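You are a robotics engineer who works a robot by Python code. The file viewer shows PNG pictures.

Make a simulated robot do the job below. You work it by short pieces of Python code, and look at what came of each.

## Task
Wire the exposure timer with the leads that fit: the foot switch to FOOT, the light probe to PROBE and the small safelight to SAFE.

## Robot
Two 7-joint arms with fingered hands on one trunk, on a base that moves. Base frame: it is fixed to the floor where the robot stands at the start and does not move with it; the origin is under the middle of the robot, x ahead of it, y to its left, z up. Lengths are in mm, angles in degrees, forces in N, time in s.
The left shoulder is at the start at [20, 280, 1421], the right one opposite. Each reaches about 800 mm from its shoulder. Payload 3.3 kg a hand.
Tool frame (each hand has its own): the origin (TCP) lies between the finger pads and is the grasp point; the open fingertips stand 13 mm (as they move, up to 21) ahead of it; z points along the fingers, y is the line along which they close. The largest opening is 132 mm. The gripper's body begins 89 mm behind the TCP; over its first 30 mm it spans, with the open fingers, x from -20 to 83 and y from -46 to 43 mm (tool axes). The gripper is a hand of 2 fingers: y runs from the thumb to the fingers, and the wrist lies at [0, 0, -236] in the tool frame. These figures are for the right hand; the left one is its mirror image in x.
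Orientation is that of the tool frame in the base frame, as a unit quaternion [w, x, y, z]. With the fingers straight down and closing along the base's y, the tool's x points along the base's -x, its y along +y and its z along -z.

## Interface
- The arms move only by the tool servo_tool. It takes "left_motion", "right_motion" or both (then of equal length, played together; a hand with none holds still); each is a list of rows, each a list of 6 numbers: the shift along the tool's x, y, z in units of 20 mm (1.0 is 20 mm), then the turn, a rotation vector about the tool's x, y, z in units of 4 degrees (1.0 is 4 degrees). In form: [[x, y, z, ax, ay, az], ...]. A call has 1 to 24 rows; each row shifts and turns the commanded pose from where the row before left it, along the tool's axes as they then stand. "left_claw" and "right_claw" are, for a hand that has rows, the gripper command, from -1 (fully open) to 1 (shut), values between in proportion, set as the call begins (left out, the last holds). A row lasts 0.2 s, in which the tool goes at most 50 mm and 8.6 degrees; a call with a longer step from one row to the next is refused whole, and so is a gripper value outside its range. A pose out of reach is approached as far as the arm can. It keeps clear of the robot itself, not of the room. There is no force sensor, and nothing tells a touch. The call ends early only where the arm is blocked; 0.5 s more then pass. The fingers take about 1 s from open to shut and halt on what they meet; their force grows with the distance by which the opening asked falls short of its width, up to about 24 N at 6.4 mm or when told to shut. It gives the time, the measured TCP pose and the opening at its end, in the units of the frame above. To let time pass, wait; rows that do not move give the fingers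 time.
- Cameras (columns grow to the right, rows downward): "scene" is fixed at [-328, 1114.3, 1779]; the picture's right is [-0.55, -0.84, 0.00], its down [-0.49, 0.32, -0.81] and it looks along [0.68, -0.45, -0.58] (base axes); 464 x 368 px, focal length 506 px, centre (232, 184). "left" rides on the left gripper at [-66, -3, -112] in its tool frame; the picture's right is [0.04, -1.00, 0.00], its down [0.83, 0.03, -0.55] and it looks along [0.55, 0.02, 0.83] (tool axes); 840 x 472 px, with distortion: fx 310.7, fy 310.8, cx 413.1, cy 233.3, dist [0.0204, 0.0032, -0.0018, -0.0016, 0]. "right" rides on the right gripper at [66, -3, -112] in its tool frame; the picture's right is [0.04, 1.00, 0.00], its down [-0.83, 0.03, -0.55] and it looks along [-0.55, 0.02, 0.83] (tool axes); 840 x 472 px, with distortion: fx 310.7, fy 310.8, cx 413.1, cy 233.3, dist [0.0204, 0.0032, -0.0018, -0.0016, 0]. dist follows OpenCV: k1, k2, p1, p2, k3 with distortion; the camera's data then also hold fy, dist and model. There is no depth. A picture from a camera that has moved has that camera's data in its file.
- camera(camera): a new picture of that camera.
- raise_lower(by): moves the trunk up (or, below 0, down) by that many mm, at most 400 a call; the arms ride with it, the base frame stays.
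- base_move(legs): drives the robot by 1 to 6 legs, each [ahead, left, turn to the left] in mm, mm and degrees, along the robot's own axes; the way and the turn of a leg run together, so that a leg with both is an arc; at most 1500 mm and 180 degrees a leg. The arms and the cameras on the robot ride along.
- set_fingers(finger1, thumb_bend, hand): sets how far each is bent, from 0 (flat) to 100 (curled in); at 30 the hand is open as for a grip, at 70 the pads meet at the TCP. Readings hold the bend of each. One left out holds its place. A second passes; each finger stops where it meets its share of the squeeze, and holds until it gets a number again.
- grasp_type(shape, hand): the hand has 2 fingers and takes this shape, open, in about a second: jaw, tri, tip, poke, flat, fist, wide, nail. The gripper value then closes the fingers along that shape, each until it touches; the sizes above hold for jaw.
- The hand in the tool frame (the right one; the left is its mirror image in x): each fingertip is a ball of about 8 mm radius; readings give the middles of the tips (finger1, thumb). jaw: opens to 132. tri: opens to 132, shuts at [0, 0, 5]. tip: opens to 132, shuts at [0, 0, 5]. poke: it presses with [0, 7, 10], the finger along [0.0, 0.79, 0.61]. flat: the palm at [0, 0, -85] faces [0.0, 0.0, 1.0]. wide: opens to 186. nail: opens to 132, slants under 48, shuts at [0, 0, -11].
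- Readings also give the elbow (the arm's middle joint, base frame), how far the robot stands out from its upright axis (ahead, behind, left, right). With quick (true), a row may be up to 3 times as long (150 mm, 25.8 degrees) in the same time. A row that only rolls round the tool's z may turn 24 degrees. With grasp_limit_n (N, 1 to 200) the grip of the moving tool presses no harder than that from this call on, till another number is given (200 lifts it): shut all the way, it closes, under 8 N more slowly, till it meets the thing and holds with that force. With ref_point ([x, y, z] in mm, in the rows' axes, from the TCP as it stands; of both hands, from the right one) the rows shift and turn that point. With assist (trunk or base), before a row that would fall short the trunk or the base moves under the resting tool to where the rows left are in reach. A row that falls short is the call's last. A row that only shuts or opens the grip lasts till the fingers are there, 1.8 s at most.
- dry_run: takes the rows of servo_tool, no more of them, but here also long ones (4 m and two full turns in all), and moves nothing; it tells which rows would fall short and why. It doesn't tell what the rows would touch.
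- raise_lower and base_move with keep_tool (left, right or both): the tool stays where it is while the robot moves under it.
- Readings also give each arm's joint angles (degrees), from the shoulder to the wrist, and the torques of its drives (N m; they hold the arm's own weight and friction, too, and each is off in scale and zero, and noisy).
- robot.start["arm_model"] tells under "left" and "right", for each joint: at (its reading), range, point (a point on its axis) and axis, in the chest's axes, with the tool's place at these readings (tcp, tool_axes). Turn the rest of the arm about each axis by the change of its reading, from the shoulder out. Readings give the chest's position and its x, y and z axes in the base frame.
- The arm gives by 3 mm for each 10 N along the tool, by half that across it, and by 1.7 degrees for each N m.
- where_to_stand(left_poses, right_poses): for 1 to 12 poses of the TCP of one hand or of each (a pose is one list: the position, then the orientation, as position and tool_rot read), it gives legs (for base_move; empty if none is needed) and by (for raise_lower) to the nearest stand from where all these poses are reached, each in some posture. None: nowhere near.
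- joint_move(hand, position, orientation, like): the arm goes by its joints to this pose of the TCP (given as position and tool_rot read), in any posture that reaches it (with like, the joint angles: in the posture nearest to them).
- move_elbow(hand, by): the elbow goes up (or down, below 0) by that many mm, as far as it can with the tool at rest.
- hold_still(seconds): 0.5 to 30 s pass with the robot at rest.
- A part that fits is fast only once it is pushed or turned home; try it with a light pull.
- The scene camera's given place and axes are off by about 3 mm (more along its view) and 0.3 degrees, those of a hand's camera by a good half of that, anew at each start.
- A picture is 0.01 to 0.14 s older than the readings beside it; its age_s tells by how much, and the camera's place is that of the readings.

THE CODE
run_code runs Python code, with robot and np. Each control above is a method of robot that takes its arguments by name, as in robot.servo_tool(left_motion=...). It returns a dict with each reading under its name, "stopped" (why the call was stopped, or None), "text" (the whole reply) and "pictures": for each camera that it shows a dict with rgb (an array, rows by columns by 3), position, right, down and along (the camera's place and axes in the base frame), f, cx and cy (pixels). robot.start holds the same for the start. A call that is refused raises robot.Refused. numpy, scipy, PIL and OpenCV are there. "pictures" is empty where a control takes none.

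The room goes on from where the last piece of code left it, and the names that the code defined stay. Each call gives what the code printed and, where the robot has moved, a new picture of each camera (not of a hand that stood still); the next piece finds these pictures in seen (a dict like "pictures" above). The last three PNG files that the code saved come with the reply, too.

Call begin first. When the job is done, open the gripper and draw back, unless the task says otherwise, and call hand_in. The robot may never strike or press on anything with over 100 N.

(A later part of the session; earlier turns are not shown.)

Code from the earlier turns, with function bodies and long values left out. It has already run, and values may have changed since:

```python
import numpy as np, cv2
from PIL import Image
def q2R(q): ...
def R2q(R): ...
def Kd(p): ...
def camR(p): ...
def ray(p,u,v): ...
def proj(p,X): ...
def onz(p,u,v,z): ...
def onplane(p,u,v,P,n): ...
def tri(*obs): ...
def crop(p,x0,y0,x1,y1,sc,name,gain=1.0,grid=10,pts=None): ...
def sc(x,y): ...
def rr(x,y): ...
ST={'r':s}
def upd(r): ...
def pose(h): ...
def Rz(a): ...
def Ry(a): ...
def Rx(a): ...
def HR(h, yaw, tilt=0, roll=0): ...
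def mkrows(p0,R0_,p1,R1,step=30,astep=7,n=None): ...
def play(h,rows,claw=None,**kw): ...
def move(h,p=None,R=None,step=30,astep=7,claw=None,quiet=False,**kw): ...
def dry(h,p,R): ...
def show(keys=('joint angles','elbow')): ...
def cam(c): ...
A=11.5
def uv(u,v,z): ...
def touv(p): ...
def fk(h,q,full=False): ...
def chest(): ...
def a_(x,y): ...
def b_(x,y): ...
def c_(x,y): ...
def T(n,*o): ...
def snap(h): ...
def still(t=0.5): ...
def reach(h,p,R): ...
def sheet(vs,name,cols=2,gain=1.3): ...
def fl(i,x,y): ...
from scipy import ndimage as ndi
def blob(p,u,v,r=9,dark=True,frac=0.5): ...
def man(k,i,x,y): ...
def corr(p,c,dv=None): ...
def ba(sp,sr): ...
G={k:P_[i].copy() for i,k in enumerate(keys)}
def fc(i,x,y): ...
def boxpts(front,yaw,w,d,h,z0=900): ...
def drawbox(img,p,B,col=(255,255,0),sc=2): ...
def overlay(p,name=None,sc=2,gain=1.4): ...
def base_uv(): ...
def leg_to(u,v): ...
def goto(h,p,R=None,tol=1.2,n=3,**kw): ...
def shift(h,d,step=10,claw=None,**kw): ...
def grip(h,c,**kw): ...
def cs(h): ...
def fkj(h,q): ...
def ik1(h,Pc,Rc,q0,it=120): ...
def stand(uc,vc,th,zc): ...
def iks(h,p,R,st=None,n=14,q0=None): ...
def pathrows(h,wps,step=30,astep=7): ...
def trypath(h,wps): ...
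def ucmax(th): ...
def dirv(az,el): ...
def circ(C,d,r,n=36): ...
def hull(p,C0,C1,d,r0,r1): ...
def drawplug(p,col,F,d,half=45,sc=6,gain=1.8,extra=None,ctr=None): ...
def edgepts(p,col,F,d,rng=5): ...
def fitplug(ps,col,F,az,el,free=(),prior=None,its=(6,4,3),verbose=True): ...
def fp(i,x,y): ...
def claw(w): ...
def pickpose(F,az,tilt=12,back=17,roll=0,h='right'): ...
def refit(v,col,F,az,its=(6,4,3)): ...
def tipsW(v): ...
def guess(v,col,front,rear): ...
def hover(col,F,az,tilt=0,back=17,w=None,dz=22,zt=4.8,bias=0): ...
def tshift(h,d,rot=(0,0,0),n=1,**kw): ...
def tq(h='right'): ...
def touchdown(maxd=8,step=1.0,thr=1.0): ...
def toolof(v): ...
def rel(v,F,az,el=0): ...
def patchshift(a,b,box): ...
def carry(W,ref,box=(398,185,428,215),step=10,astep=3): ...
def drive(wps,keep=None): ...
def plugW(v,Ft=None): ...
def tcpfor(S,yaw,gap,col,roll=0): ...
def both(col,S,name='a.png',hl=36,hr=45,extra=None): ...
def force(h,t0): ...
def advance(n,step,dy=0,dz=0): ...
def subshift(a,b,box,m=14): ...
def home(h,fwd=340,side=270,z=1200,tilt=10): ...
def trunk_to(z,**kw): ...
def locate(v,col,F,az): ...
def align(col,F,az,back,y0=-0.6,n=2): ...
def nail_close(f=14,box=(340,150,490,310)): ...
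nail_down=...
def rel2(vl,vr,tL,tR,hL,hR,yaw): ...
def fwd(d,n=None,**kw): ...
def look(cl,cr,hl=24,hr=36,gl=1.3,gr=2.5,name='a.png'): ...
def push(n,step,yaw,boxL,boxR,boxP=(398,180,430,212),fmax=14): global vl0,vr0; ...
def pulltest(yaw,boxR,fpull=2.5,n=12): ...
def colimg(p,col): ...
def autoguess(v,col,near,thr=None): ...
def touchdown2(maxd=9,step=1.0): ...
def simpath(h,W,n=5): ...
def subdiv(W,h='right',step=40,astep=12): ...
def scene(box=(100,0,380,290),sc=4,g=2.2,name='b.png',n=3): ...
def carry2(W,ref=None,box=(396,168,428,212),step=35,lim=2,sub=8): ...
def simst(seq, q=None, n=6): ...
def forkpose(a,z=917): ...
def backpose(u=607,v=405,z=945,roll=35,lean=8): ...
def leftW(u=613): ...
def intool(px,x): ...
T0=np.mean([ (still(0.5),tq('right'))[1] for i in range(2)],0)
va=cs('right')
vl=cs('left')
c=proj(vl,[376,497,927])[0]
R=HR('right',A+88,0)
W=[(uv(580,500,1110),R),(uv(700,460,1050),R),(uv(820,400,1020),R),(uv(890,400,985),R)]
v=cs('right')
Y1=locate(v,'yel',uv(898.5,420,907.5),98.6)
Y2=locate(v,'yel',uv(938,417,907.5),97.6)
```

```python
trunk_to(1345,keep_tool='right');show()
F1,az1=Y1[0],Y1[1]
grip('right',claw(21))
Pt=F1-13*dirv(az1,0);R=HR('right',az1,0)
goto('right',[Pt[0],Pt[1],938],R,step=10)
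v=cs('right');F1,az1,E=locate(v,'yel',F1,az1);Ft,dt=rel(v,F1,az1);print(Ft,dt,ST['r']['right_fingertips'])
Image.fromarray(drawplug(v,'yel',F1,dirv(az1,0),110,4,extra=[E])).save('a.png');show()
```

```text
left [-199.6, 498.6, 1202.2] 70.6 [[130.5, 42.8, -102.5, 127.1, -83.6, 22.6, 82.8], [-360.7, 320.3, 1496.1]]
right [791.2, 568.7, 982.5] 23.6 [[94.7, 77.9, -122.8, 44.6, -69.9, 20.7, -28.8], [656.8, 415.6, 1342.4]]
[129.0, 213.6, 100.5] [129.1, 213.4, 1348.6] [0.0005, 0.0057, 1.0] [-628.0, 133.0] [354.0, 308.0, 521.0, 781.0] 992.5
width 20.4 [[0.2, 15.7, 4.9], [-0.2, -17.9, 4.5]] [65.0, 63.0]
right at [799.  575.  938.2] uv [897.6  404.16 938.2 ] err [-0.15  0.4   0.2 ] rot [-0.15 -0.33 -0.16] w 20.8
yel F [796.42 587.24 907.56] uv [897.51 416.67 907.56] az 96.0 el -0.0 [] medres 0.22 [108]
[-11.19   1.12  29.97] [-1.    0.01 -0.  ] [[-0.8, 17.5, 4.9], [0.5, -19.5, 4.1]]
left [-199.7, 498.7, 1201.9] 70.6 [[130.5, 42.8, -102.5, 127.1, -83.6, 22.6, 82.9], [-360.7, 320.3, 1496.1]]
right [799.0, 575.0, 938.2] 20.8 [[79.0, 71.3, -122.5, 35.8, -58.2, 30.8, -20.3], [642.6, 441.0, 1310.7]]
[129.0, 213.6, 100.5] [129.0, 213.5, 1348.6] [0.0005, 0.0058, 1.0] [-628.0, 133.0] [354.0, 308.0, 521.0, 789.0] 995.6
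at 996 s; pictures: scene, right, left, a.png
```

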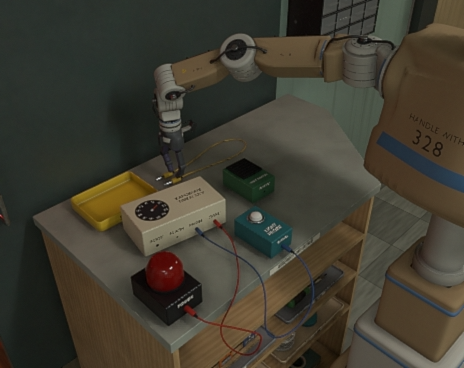

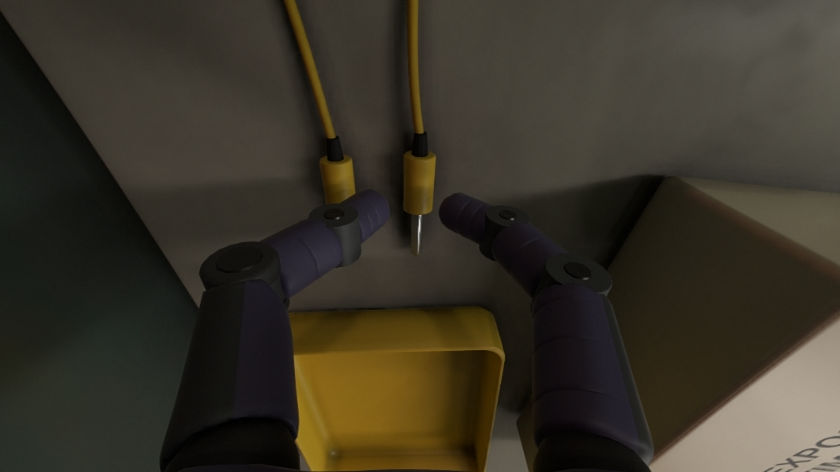

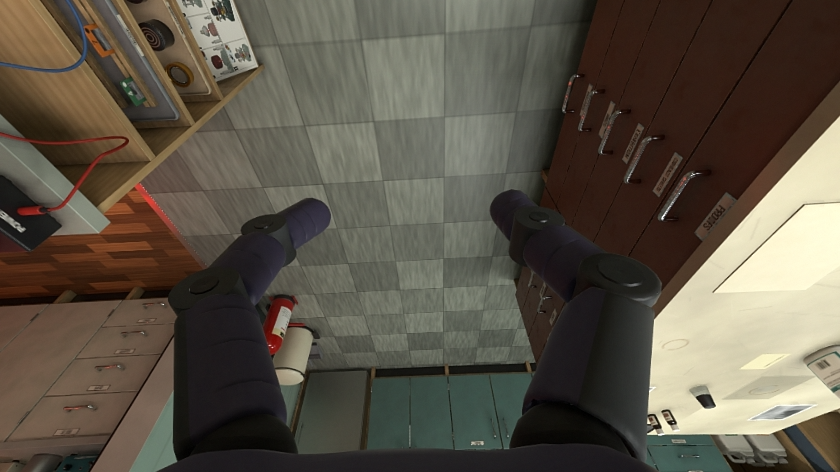

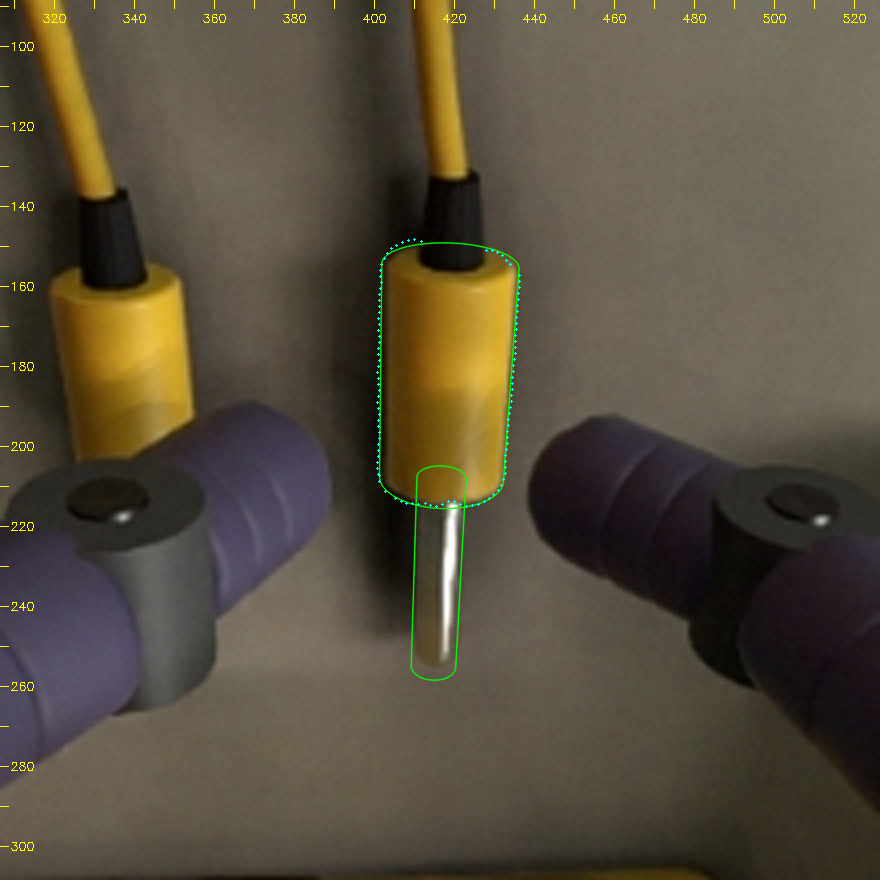

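```python
print('timer corner',touv(onz(v,665,176,903.5)),touv(onz(v,600,280,903.5)))
tshift('right',[2,2.4,8],n=2);tshift('right',[0,0,pose('right')[0][2]-916.5],n=4);print(pose('right')[0],ST['r']['right_joint angles'])
ims=[crop(cs('right'),300,130,500,330,3,None,1.8)]
grip('right',1,grasp_limit_n=6);ims.append(crop(cs('right'),300,130,500,330,3,None,1.8))
shift('right',uv(-34,-22,0),step=3);ims.append(crop(cs('right'),300,130,500,330,3,None,1.8))
Image.fromarray(np.hstack(ims)).save('a.png')
```

```text
timer corner [774.71 409.14 903.5 ] [788.21 476.24 903.5 ]
[797.9 573.6 917. ] [72.8, 69.8, -121.3, 34.4, -53.2, 33.2, -17.4]
width 9.4 [[0.4, 12.6, 5.5], [-0.1, -12.8, 3.7]] [68.0, 67.0]
right shift asked [-28.93 -28.34   0.  ] got [-30.1 -30.   -0.1] at [767.9 543.6 917. ] w 9.4
at 1002 s; pictures: scene, right, a.png
```

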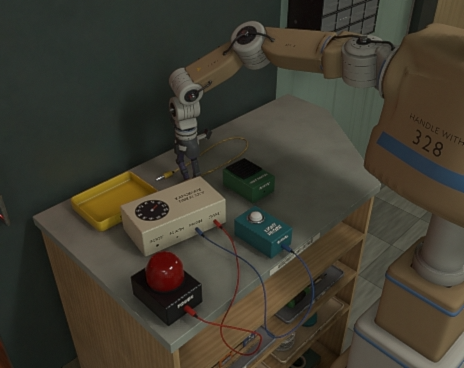

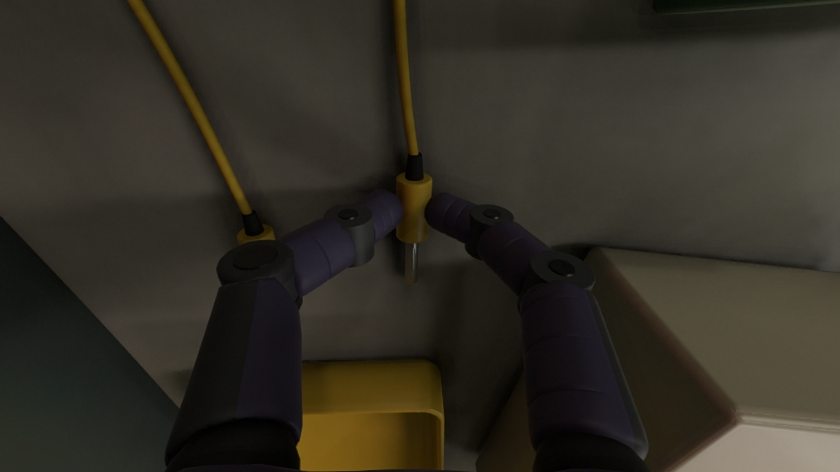

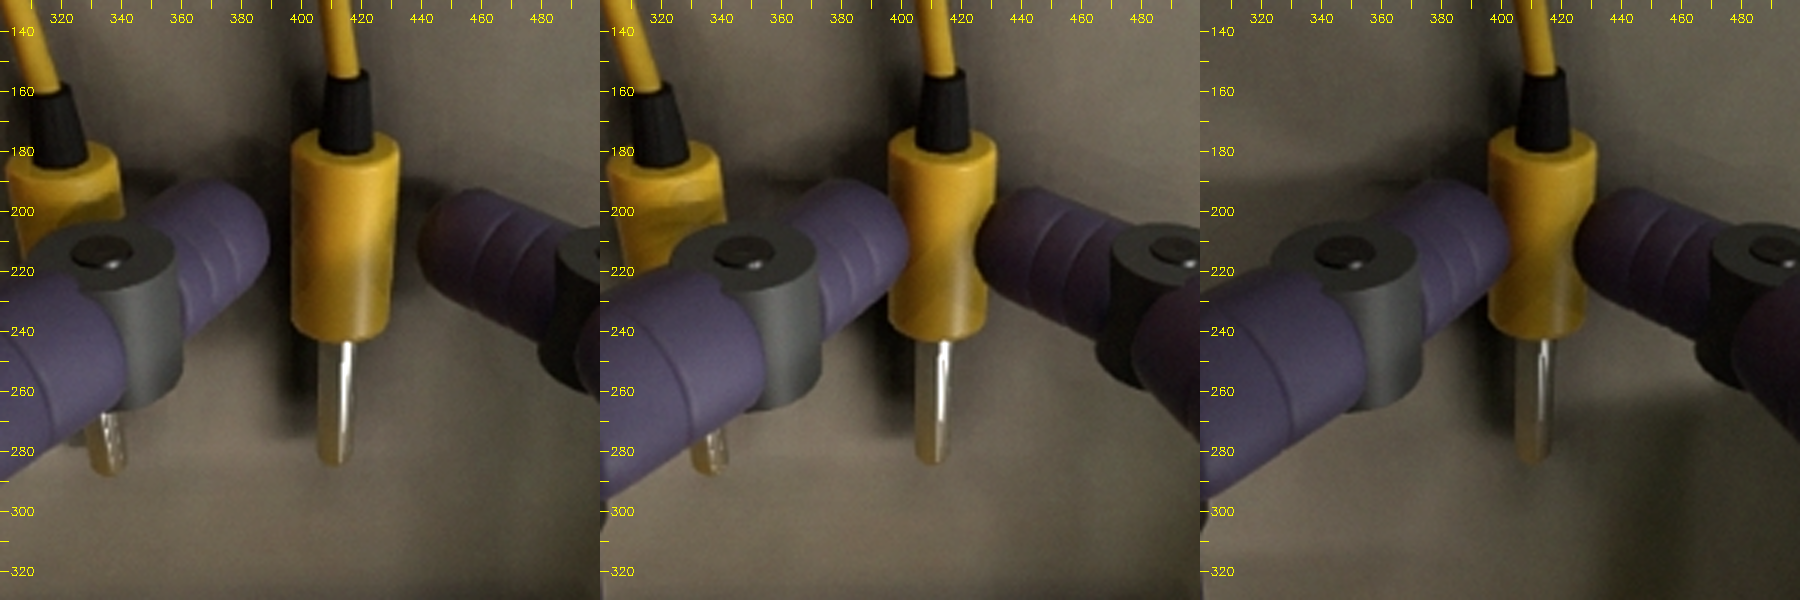

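```python
grip('right',claw(27));still(0.5);shift('right',[0,0,50],step=6)
v=cs('right');F1,az1,E=locate(v,'yel',F1+uv(-36,-23,0),az1)
shift('right',[0,0,30],step=15)
upd(robot.grasp_type(shape='nail',hand='right'))
F1,az1,v,E=nail_down('yel',F1,az1,back=15.5);show()
```

```text
width 27.4 [[-0.6, 21.7, 5.3], [-0.4, -22.4, 3.8]] [62.0, 61.0]
right shift asked [ 0.  0. 50.] got [-2.2 -0.8 49.8] at [765.8 542.7 966.9] w 27.6
yel F [766.97 558.13 907.5 ] uv [862.85 394.02 907.5 ] az 96.4 el 0.0 [] medres 0.11 [95]
right shift asked [ 0.  0. 30.] got [ 1.6  0.9 30.4] at [767.4 543.6 997.3] w 27.6
width 26.5 [[0.4, 19.9, -11.1], [0.2, -23.7, -10.5]] [68.0, 51.0]
right at [768.4 542.1 917. ] uv [861.05 378.02 917.  ] err [-0.31 -0.63  0.5 ] rot [0.16 0.01 0.07] w 25.9
yel F [767.39 558.4  907.47] uv [863.32 394.2  907.47] az 96.4 el 0.0 [] medres 0.13 [118]
   grasp point in tool [ 1.15 -0.72  9.73] yaw -0.2
yel F [766.61 558.32 907.46] uv [862.53 394.28 907.46] az 96.1 el 0.0 [] medres 0.12 [115]
   grasp point in tool [-0.42 -0.16  9.75] yaw 0.0
yel F [767.3  557.81 907.5 ] uv [863.1  393.64 907.5 ] az 96.1 el -0.0 [] medres 0.12 [121]
   grasp point in tool [ 0.99  0.08 -7.19] yaw 0.1
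yel F [766.57 558.4  907.51] uv [862.51 394.36 907.51] az 96.5 el -0.0 [] medres 0.12 [108]
   grasp point in tool [ 1.12 -0.08 -7.29] yaw 0.5
  z 899.6 [-0.03  0.03] [0.06 0.07] 25.9
  z 899.3 [-0.07  0.02] [0.13 0.11] 25.9
  z 898.3 [-0.09  0.07] [0.23 0.23] 25.9
  z 898.0 [0.08 0.26] [0.25 0.3 ] 26.2
  z 897.8 [0.42 0.52] [1.72 0.93] 27.2
yel F [767.56 557.57 907.51] uv [863.32 393.35 907.51] az 96.1 el -0.0 [] medres 0.20 [120]
FT (array([-16.35,  -0.23, -10.9 ]), array([-1.,  0.,  0.]))
left [-200.0, 498.4, 1201.9] 70.6 [[130.5, 42.7, -102.5, 127.0, -83.6, 22.5, 82.9], [-361.3, 324.0, 1493.4]]
right [767.6, 540.9, 897.8] 27.2 [[68.6, 81.4, -111.5, 58.5, -50.0, 18.0, -11.0], [667.5, 391.9, 1316.0]]
[129.0, 213.6, 100.5] [127.7, 212.7, 1349.3] [0.0, 0.0052, 1.0] [-628.0, 133.0] [354.0, 308.0, 521.0, 764.0] 1017.2
at 1017 s; pictures: scene, right, b.png
```

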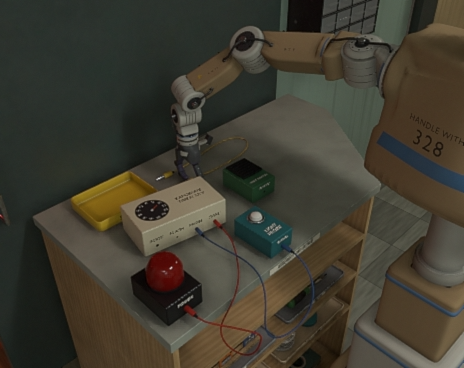

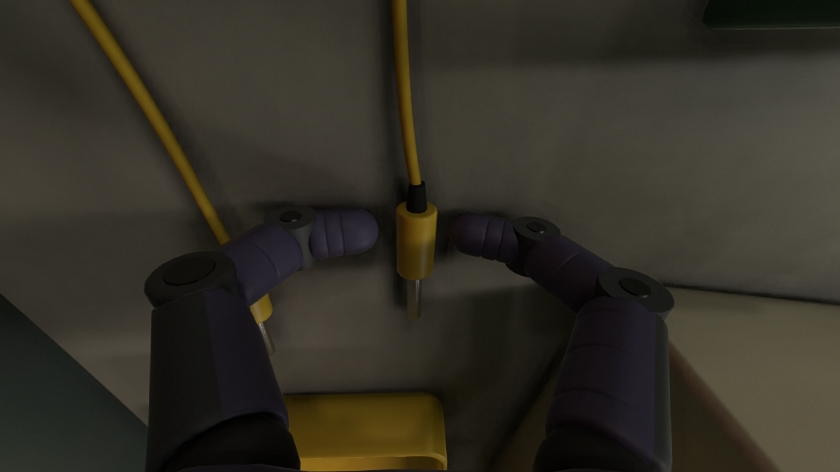

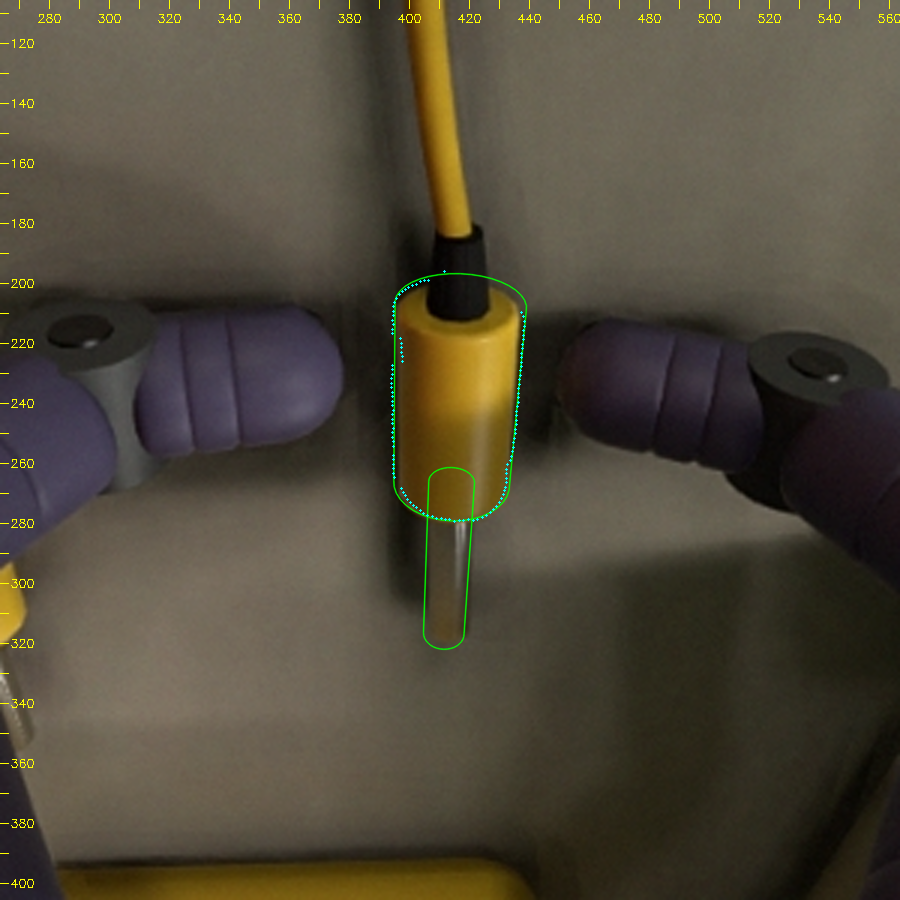

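```python
tshift('right',[0,0,-1.2])
vb=nail_close(14,box=(340,160,490,340))
```

```text
width 15.2 [[0.7, 14.0, -11.0], [0.0, -15.5, -10.7]] [72.0, 56.0]
width 9.8 [[-0.1, 10.6, -11.1], [0.3, -13.6, -12.7]] [73.0, 56.0]
at 1020 s; pictures: scene, right, a.png
```

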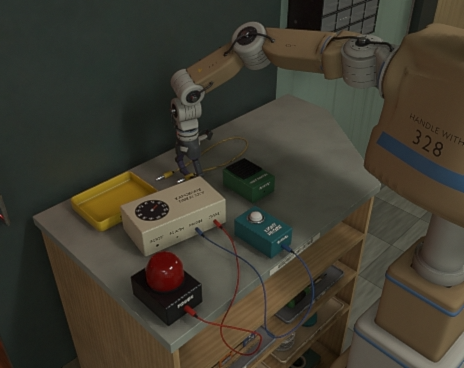

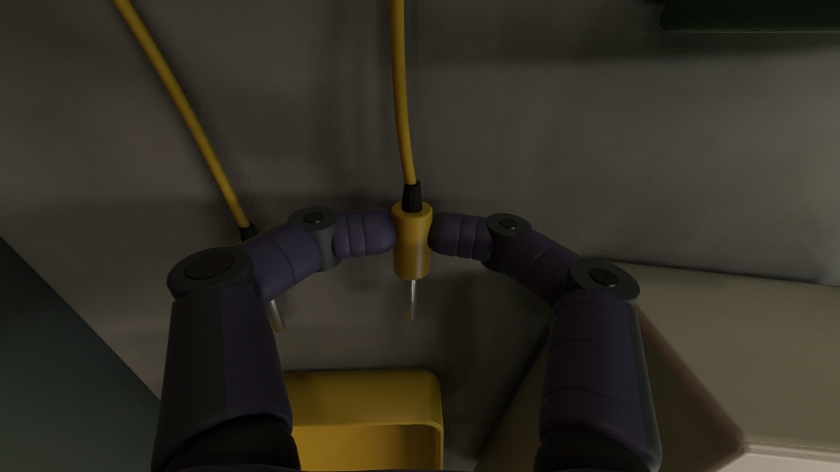

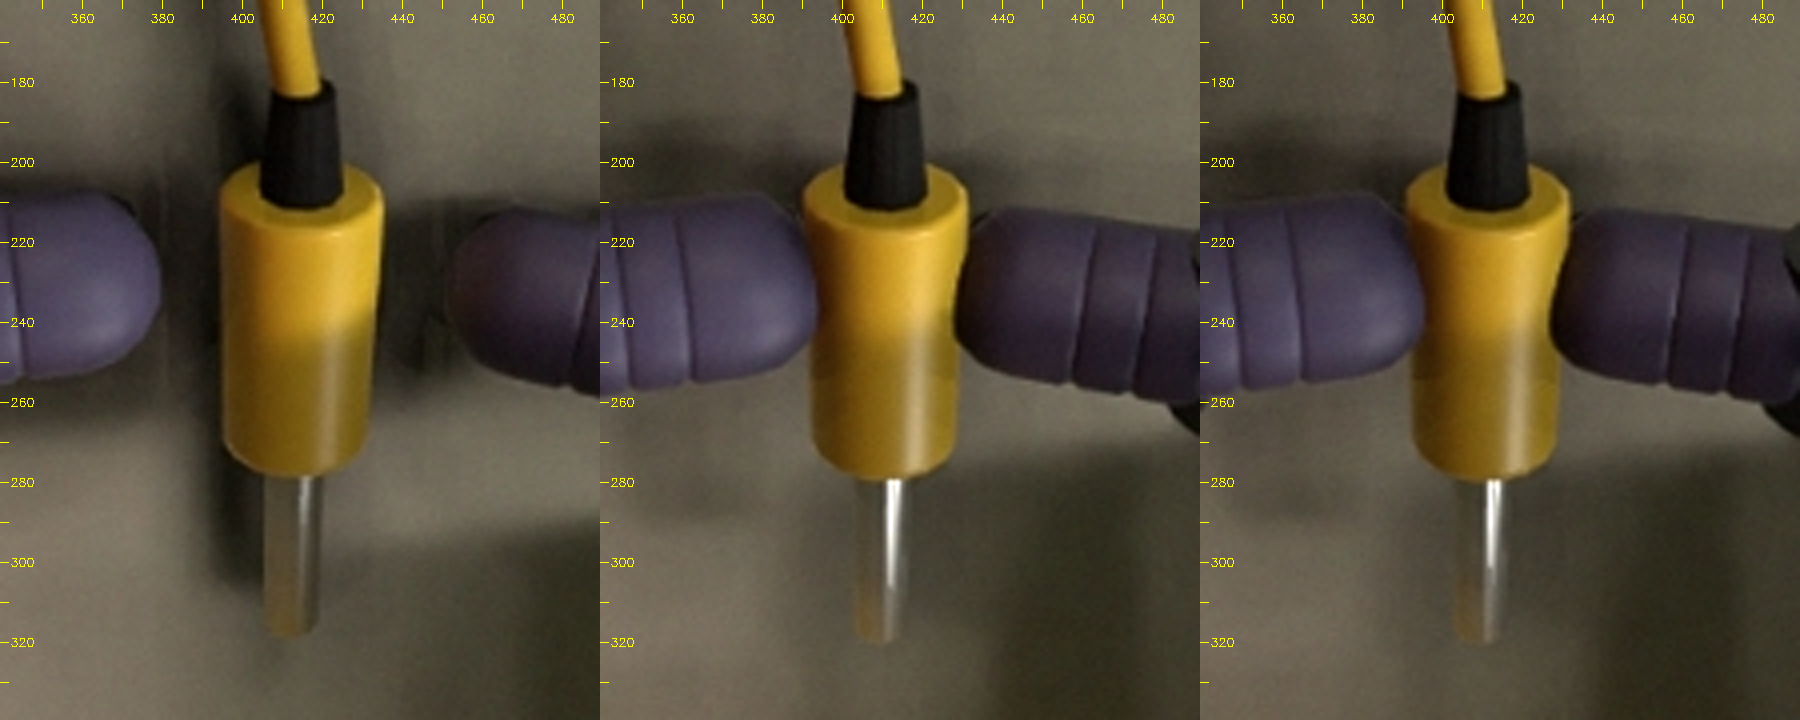

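```python
p,R=pose('right');ims=[]
def sc1(): return crop(cam('scene'),140,110,340,250,3,None,2.4)
ok=carry2([(uv(850,360,960),R),(uv(835,345,1000),R)],box=(394,178,430,222),step=45);ims.append(sc1())
if ok:
    trunk_to(1415);ims.append(sc1())
    drive([(90,165,89)]);ims.append(sc1())
    drive([(20,140,89)]);ims.append(sc1())
Image.fromarray(np.vstack([np.hstack(ims[:2]),np.hstack(ims[-2:])])).save('a.png');show()
```

```text
every row is in reach
[855. 370. 936.] rear 1 0 0.97 tip 1 0 0.98 w 9.3 [  76.   88. -107.   67.  -61.   11.  -14.]
[851. 358. 960.] rear 0 0 0.99 tip 0 0 1.0 w 9.3 [  79.   92. -103.   71.  -67.    8.  -15.]
[842. 354. 980.] rear 0 0 1.0 tip 0 0 1.0 w 9.3 [ 81.  96. -99.  78. -72.   4. -14.]
[ 833.  342. 1000.] rear 0 0 1.0 tip 0 0 0.99 w 9.3 [ 82. 100. -95.  82. -77.   3. -13.]
base [ 86.37 160.71  89.1 ] tool [ 755.82  325.24 1067.6 ] [38.3, 101.7, -64.8, 85.2, -64.6, 11.3, -7.3] 9.3 t 1027.3
base [ 21.66 138.56  89.  ] tool [ 692.3   303.98 1066.8 ] [38.3, 101.6, -64.8, 84.7, -64.7, 11.5, -7.5] 9.3 t 1029.0
left [-332.2, 429.1, 1267.5] 70.6 [[130.0, 42.6, -102.6, 126.7, -83.5, 22.2, 82.7], [-493.6, 256.6, 1563.0]]
right [617.8, 435.9, 1066.8] 9.3 [[38.3, 101.6, -64.8, 84.7, -64.7, 11.5, -7.5], [551.4, 251.9, 1450.8]]
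[-6.4, 140.1, 100.5] [-3.5, 144.9, 1415.7] [0.0008, 0.0031, 1.0] [-698.0, 63.0] [355.0, 290.0, 520.0, 735.0] 1029.0
at 1029 s; pictures: scene, right, left, a.png
```

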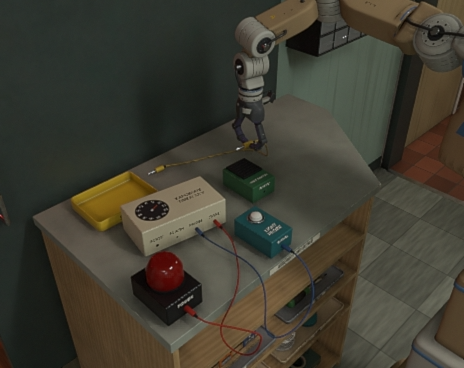

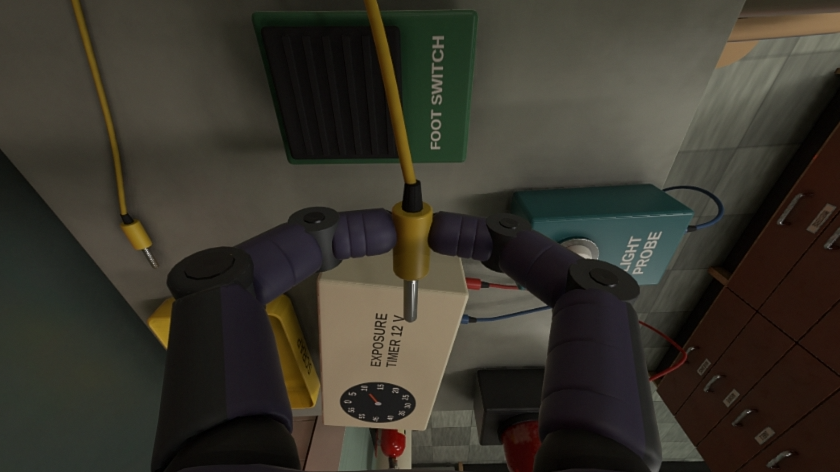

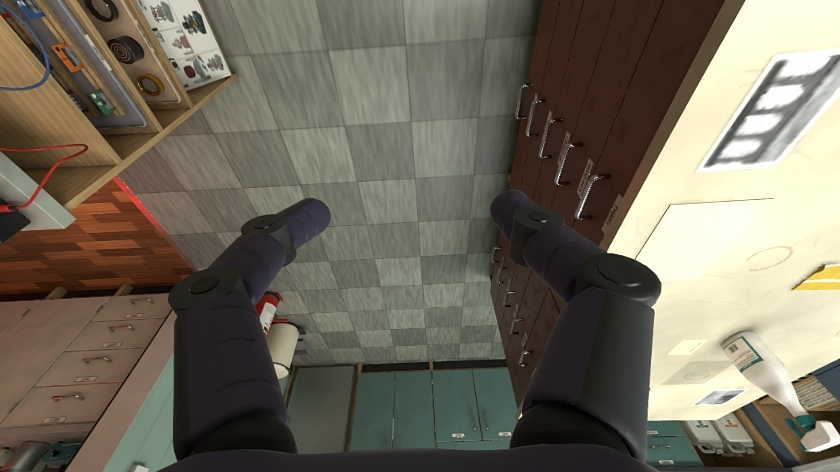

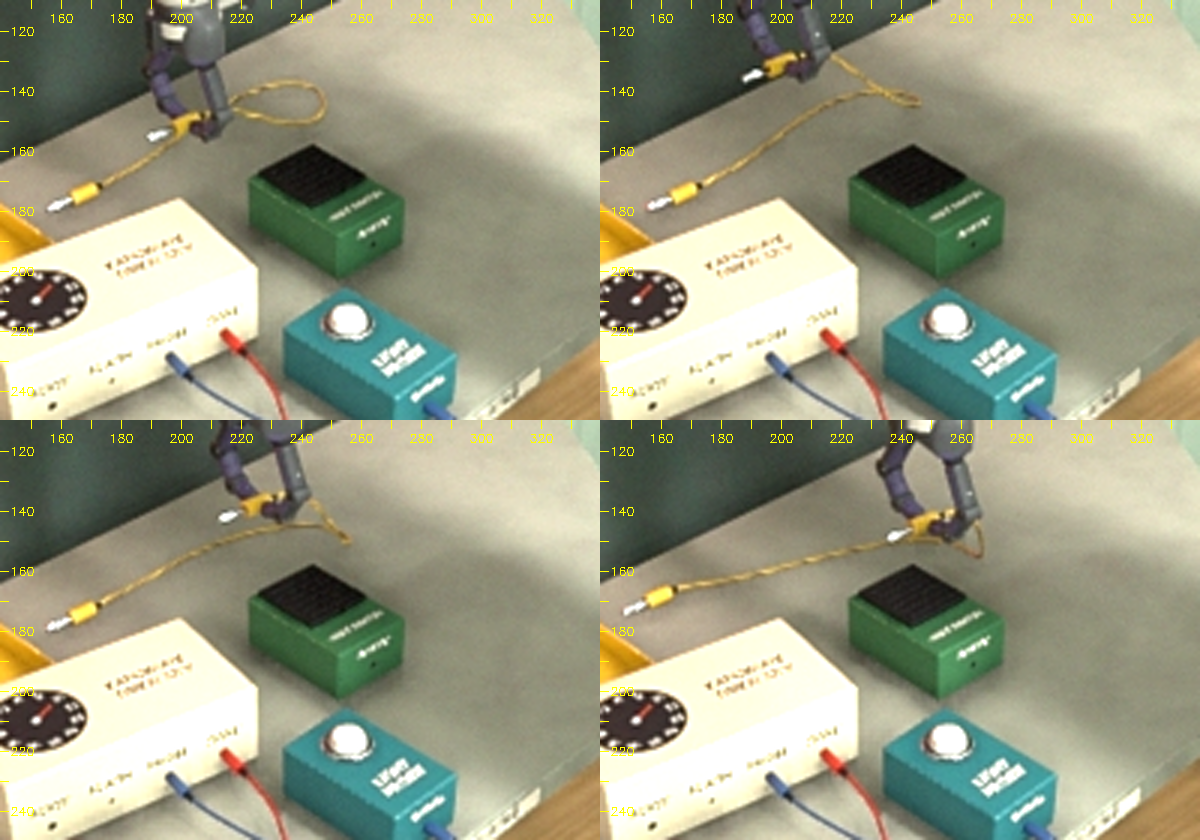

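```python
def p2(box=(135,130,290,200)):
    v=cam('scene');im=v['rgb'].astype(float);x0,y0,x1,y1=box;c=im[y0:y1,x0:x1]
    m=(c[...,0]>1.9*c[...,2])&(c[...,1]>1.4*c[...,2])&(c[...,0]>70)
    m=ndi.binary_opening(m,np.ones((3,3)));lab,n=ndi.label(m);out=[]
    for i in range(1,n+1):
        a=(lab==i).sum()
        if 10<a<70:
            j,k=ndi.center_of_mass(lab==i);out.append((a,touv(onz(v,x0+k,y0+j,908)).round()[:2]))
    return out
print(p2());v=cs('right');print(touv(onz(v,137,237,907.5)))
ims=[]
for (u_,v_) in [(-30,110),(-80,70)]:
    drive([(u_,v_,89)]);ims.append(sc1());print(p2())
Image.fromarray(np.hstack(ims)).save('a.png');show()
```

```text
[(np.int64(21), array([891., 106.])), (np.int64(45), array([981., 399.]))]
[977.85 403.67 907.5 ]
base [-27.5  109.58  88.8 ] tool [ 640.12  275.21 1066.2 ] [38.2, 101.5, -64.7, 84.7, -64.7, 11.4, -7.5] 9.3 t 1030.8
[(np.int64(25), array([824.,  70.])), (np.int64(51), array([976., 401.]))]
base [-81.18  67.44  89.  ] tool [ 588.63  232.82 1066.  ] [38.2, 101.5, -64.7, 84.7, -64.7, 11.4, -7.5] 9.3 t 1032.6
[(np.int64(48), array([931., 402.]))]
left [-419.2, 342.5, 1268.5] 70.6 [[129.9, 42.5, -102.6, 126.6, -83.5, 22.2, 82.6], [-576.6, 171.1, 1561.1]]
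right [530.4, 345.5, 1066.0] 9.3 [[38.2, 101.5, -64.7, 84.7, -64.7, 11.4, -7.5], [465.9, 166.5, 1450.1]]
[-93.0, 49.9, 100.5] [-92.8, 56.3, 1416.1] [0.0008, 0.003, 1.0] [-698.0, 63.0] [355.0, 307.0, 520.0, 735.0] 1032.6
at 1033 s; pictures: scene, right, left, a.png
```

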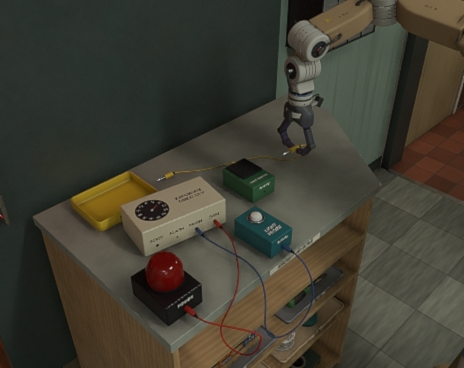

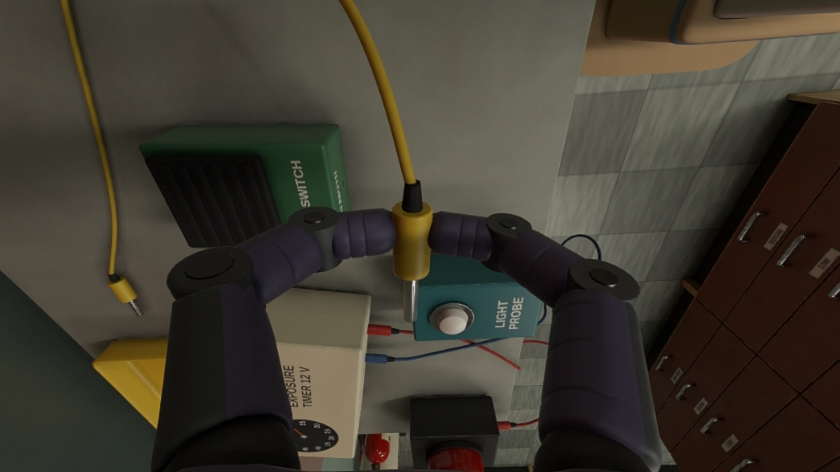

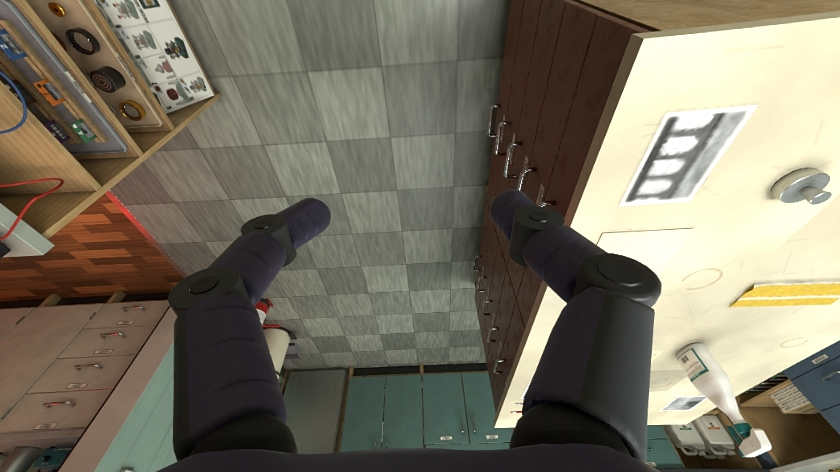

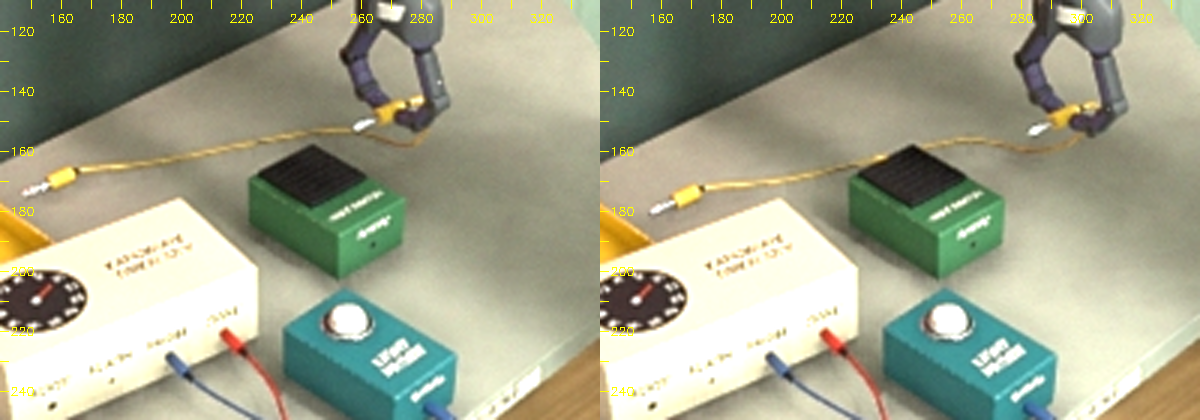

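```python
move('right',uv(575,225,1030),HR('right',A+70,0),step=8,astep=3)
trunk_to(1470,keep_tool='right');print(ST['r']['right_joint angles'],p2())
drive([(-20,140,70)],keep='right');ims=[sc1()]
move('right',uv(560,225,1010),HR('right',A+45,0),step=8,astep=3);print(ST['r']['right_joint angles'],p2());ims.append(sc1())
Image.fromarray(np.hstack(ims)).save('a.png');show()
```

```text
right at [ 520.3  336.5 1031.2] err [1.7  1.38 1.2 ] rot err [0.01 0.16 0.31] w 9.3
[33.7, 94.0, -77.8, 82.2, -46.3, 8.8, 11.2] [(np.int64(48), array([931., 402.]))]
base [-19.71 142.9   69.5 ] tool [ 576.87  223.17 1029.8 ] [47.3, 76.3, -69.4, 90.0, -68.5, -9.4, 10.0] 9.3 t 1041.0
right at [ 503.5  330.9 1010.6] err [-0.4  -1.23  0.6 ] rot err [-0.3  -0.16  0.22] w 9.3
[43.0, 74.2, -67.9, 91.0, -66.5, -12.1, 36.4] [(np.int64(38), array([885., 403.]))]
left [-259.0, 518.0, 1322.5] 70.6 [[130.1, 42.6, -102.5, 126.9, -83.5, 22.3, 82.9], [-469.0, 407.1, 1615.8]]
right [503.5, 330.9, 1010.6] 9.3 [[43.0, 74.2, -67.9, 91.0, -66.5, -12.1, 36.4], [514.5, 149.5, 1400.8]]
[-47.8, 136.1, 81.0] [-44.2, 139.0, 1468.9] [0.0014, 0.0022, 1.0] [-751.0, 10.0] [355.0, 299.0, 520.0, 615.0] 1043.1
at 1043 s; pictures: scene, right, left, a.png
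```

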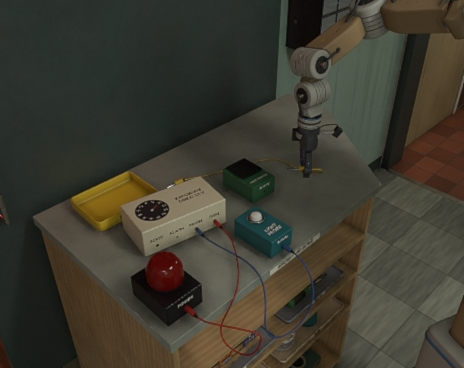

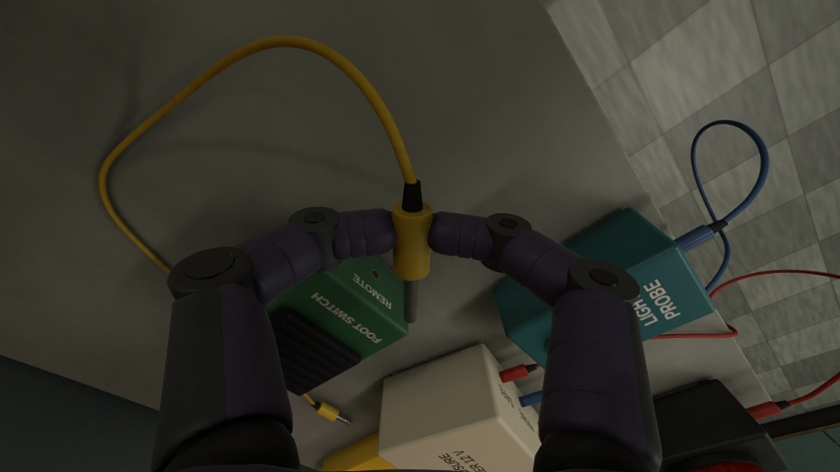

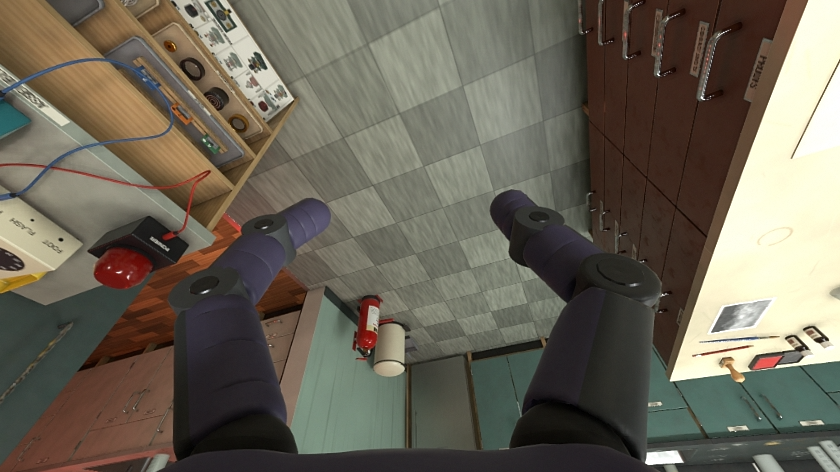

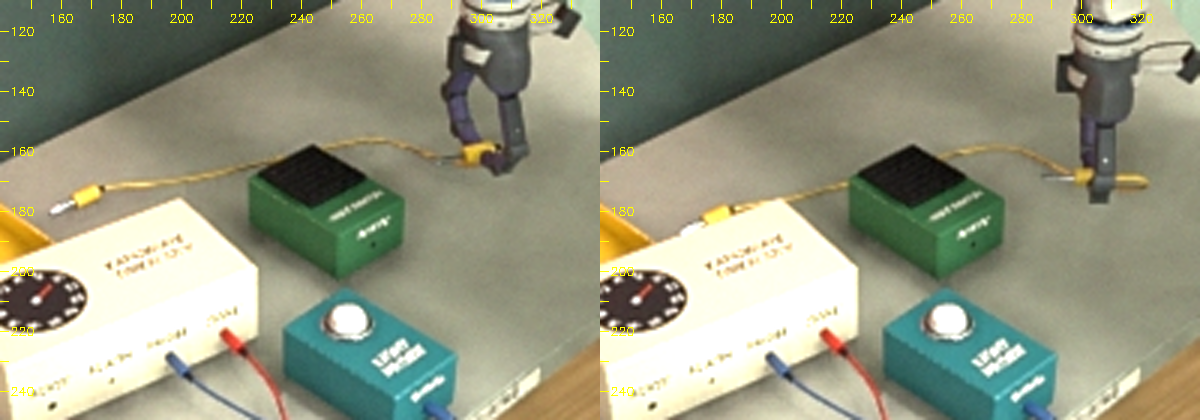

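```python
drive([(50,260,40)],keep='right')
move('right',uv(565,240,1000),HR('right',A+20,0),step=8,astep=3);print(p2());ims=[sc1()]
move('right',uv(575,260,985),HR('right',A,0),step=8,astep=3);print(p2());ims.append(sc1())
drive([(100,360,15),(115,450,0)],keep='right')
trunk_to(1330,keep_tool='right')
Image.fromarray(np.hstack(ims)).save('a.png');show()
```

```text
base [ 49.6  261.36  40.9 ] tool [ 559.42  229.17 1009.4 ] [55.6, 46.7, -71.1, 86.0, -80.6, -22.5, 28.8] 9.2 t 1051.2
right at [506.5 347.9 999.6] err [ 0.69  0.08 -0.4 ] rot err [0.08 0.14 0.08] w 9.2
[]
right at [510.4 369.  985.4] err [-1.22 -0.42  0.4 ] rot err [-0.24  0.09 -0.14] w 9.2
[]
base [ 99.49 356.11  15.  ] tool [576.6  258.43 986.6 ] [66.5, 17.3, -88.0, 57.3, -73.0, -16.2, 52.3] 9.2 t 1062.7
base [115.54 451.53   0.2 ] tool [577.19 259.84 986.3 ] [69.2, 5.9, -92.6, 38.4, -70.6, -9.6, 31.5] 9.2 t 1067.3
left [305.8, 799.4, 1182.8] 70.6 [[130.6, 42.8, -102.3, 127.5, -83.6, 22.6, 83.4], [126.9, 954.4, 1475.2]]
right [514.5, 371.0, 989.4] 9.2 [[88.0, 14.6, -95.0, 65.9, -84.1, -0.4, 51.5], [393.8, 206.3, 1316.1]]
[23.2, 465.5, 11.7] [29.2, 468.4, 1330.9] [0.0076, 0.0022, 1.0] [-613.0, 148.0] [510.0, 300.0, 524.0, 392.0] 1069.9
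at 1070 s; pictures: scene, right, left, a.png
```

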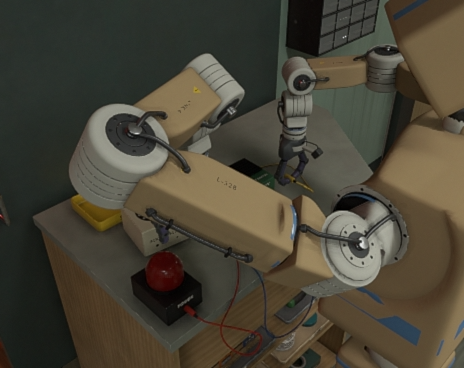

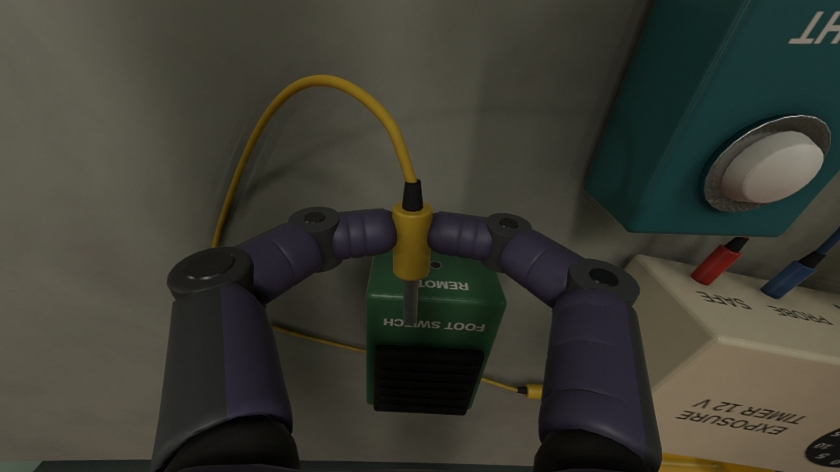

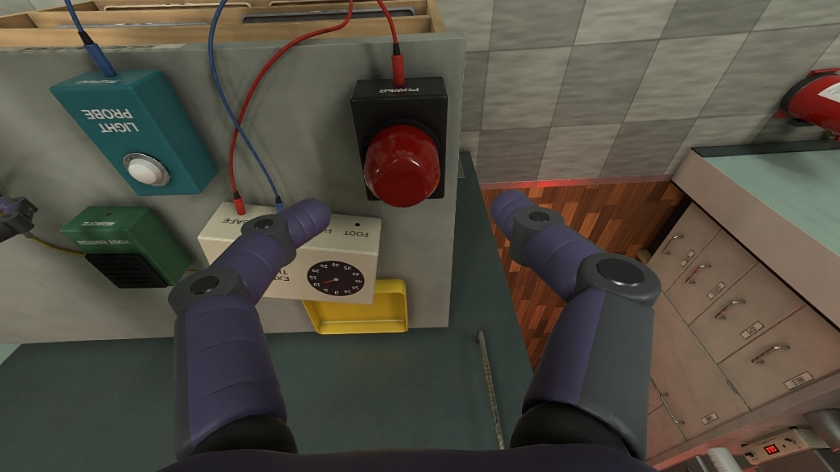

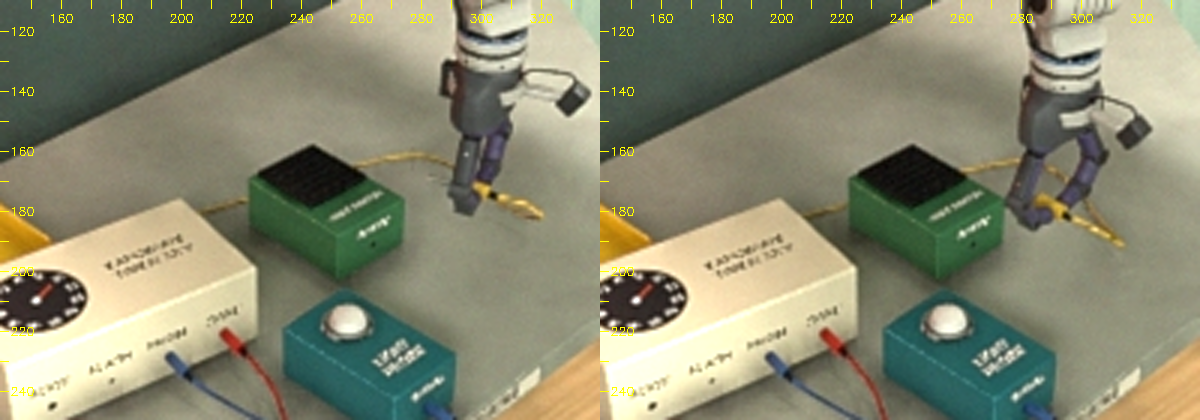

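```python
FT=np.array([-16.6,-1.6,-11.0])
p,R=tcpfor(G['REMOTE'],A,14,'yel');print(touv(p))
goto('right',p+[0,0,30],R,step=6);goto('right',p,R,step=4,tol=0.9)
W=[(uv(540,600,1150),HR('left',A-50,30)),(uv(605,470,1080),HR('left',A-82,42)),(uv(615,420,1035),HR('left',A-82,42))]
if trypath('left',W): play('left',pathrows('left',W,step=20,astep=6))
print(ST['r']['text'][-300:] if 'short' in ST['r']['text'] else '');show()
grip('right',1,grasp_limit_n=200)
vl,vr=both('yel',G['REMOTE'],hl=36,hr=72)
```

```text
[590.07 279.62 917.25]
right at [523.2 391.9 947.6] uv [590.83 279.72 947.6 ] err [0.72 0.25 0.35] rot [-0.01  0.11 -0.02] w 8.9
right at [522.6 391.5 917.6] uv [590.16 279.45 917.6 ] err [ 0.12 -0.15  0.35] rot [-0.01  0.11 -0.02] w 8.9
every row is in reach

left [519.1, 535.3, 1037.0] 70.6 [[90.9, 9.9, -110.3, 67.8, -30.0, 21.0, -12.2], [270.1, 825.1, 1327.7]]
right [523.8, 391.3, 917.2] 8.9 [[84.1, 5.5, -110.5, 51.3, -69.4, 8.0, 48.5], [383.9, 250.2, 1290.2]]
[23.2, 465.5, 11.7] [31.2, 467.6, 1331.8] [0.0086, 0.0017, 1.0] [-613.0, 148.0] [568.0, 300.0, 377.0, 356.0] 1080.6
width 8.8 [[-0.6, 10.7, -11.8], [-0.2, -12.7, -11.2]] [73.0, 57.0]
tip-hole [-12.34  -1.76   0.04] dir az 11.6 el -0.2
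at 1081 s; pictures: scene, right, left, a.png
```

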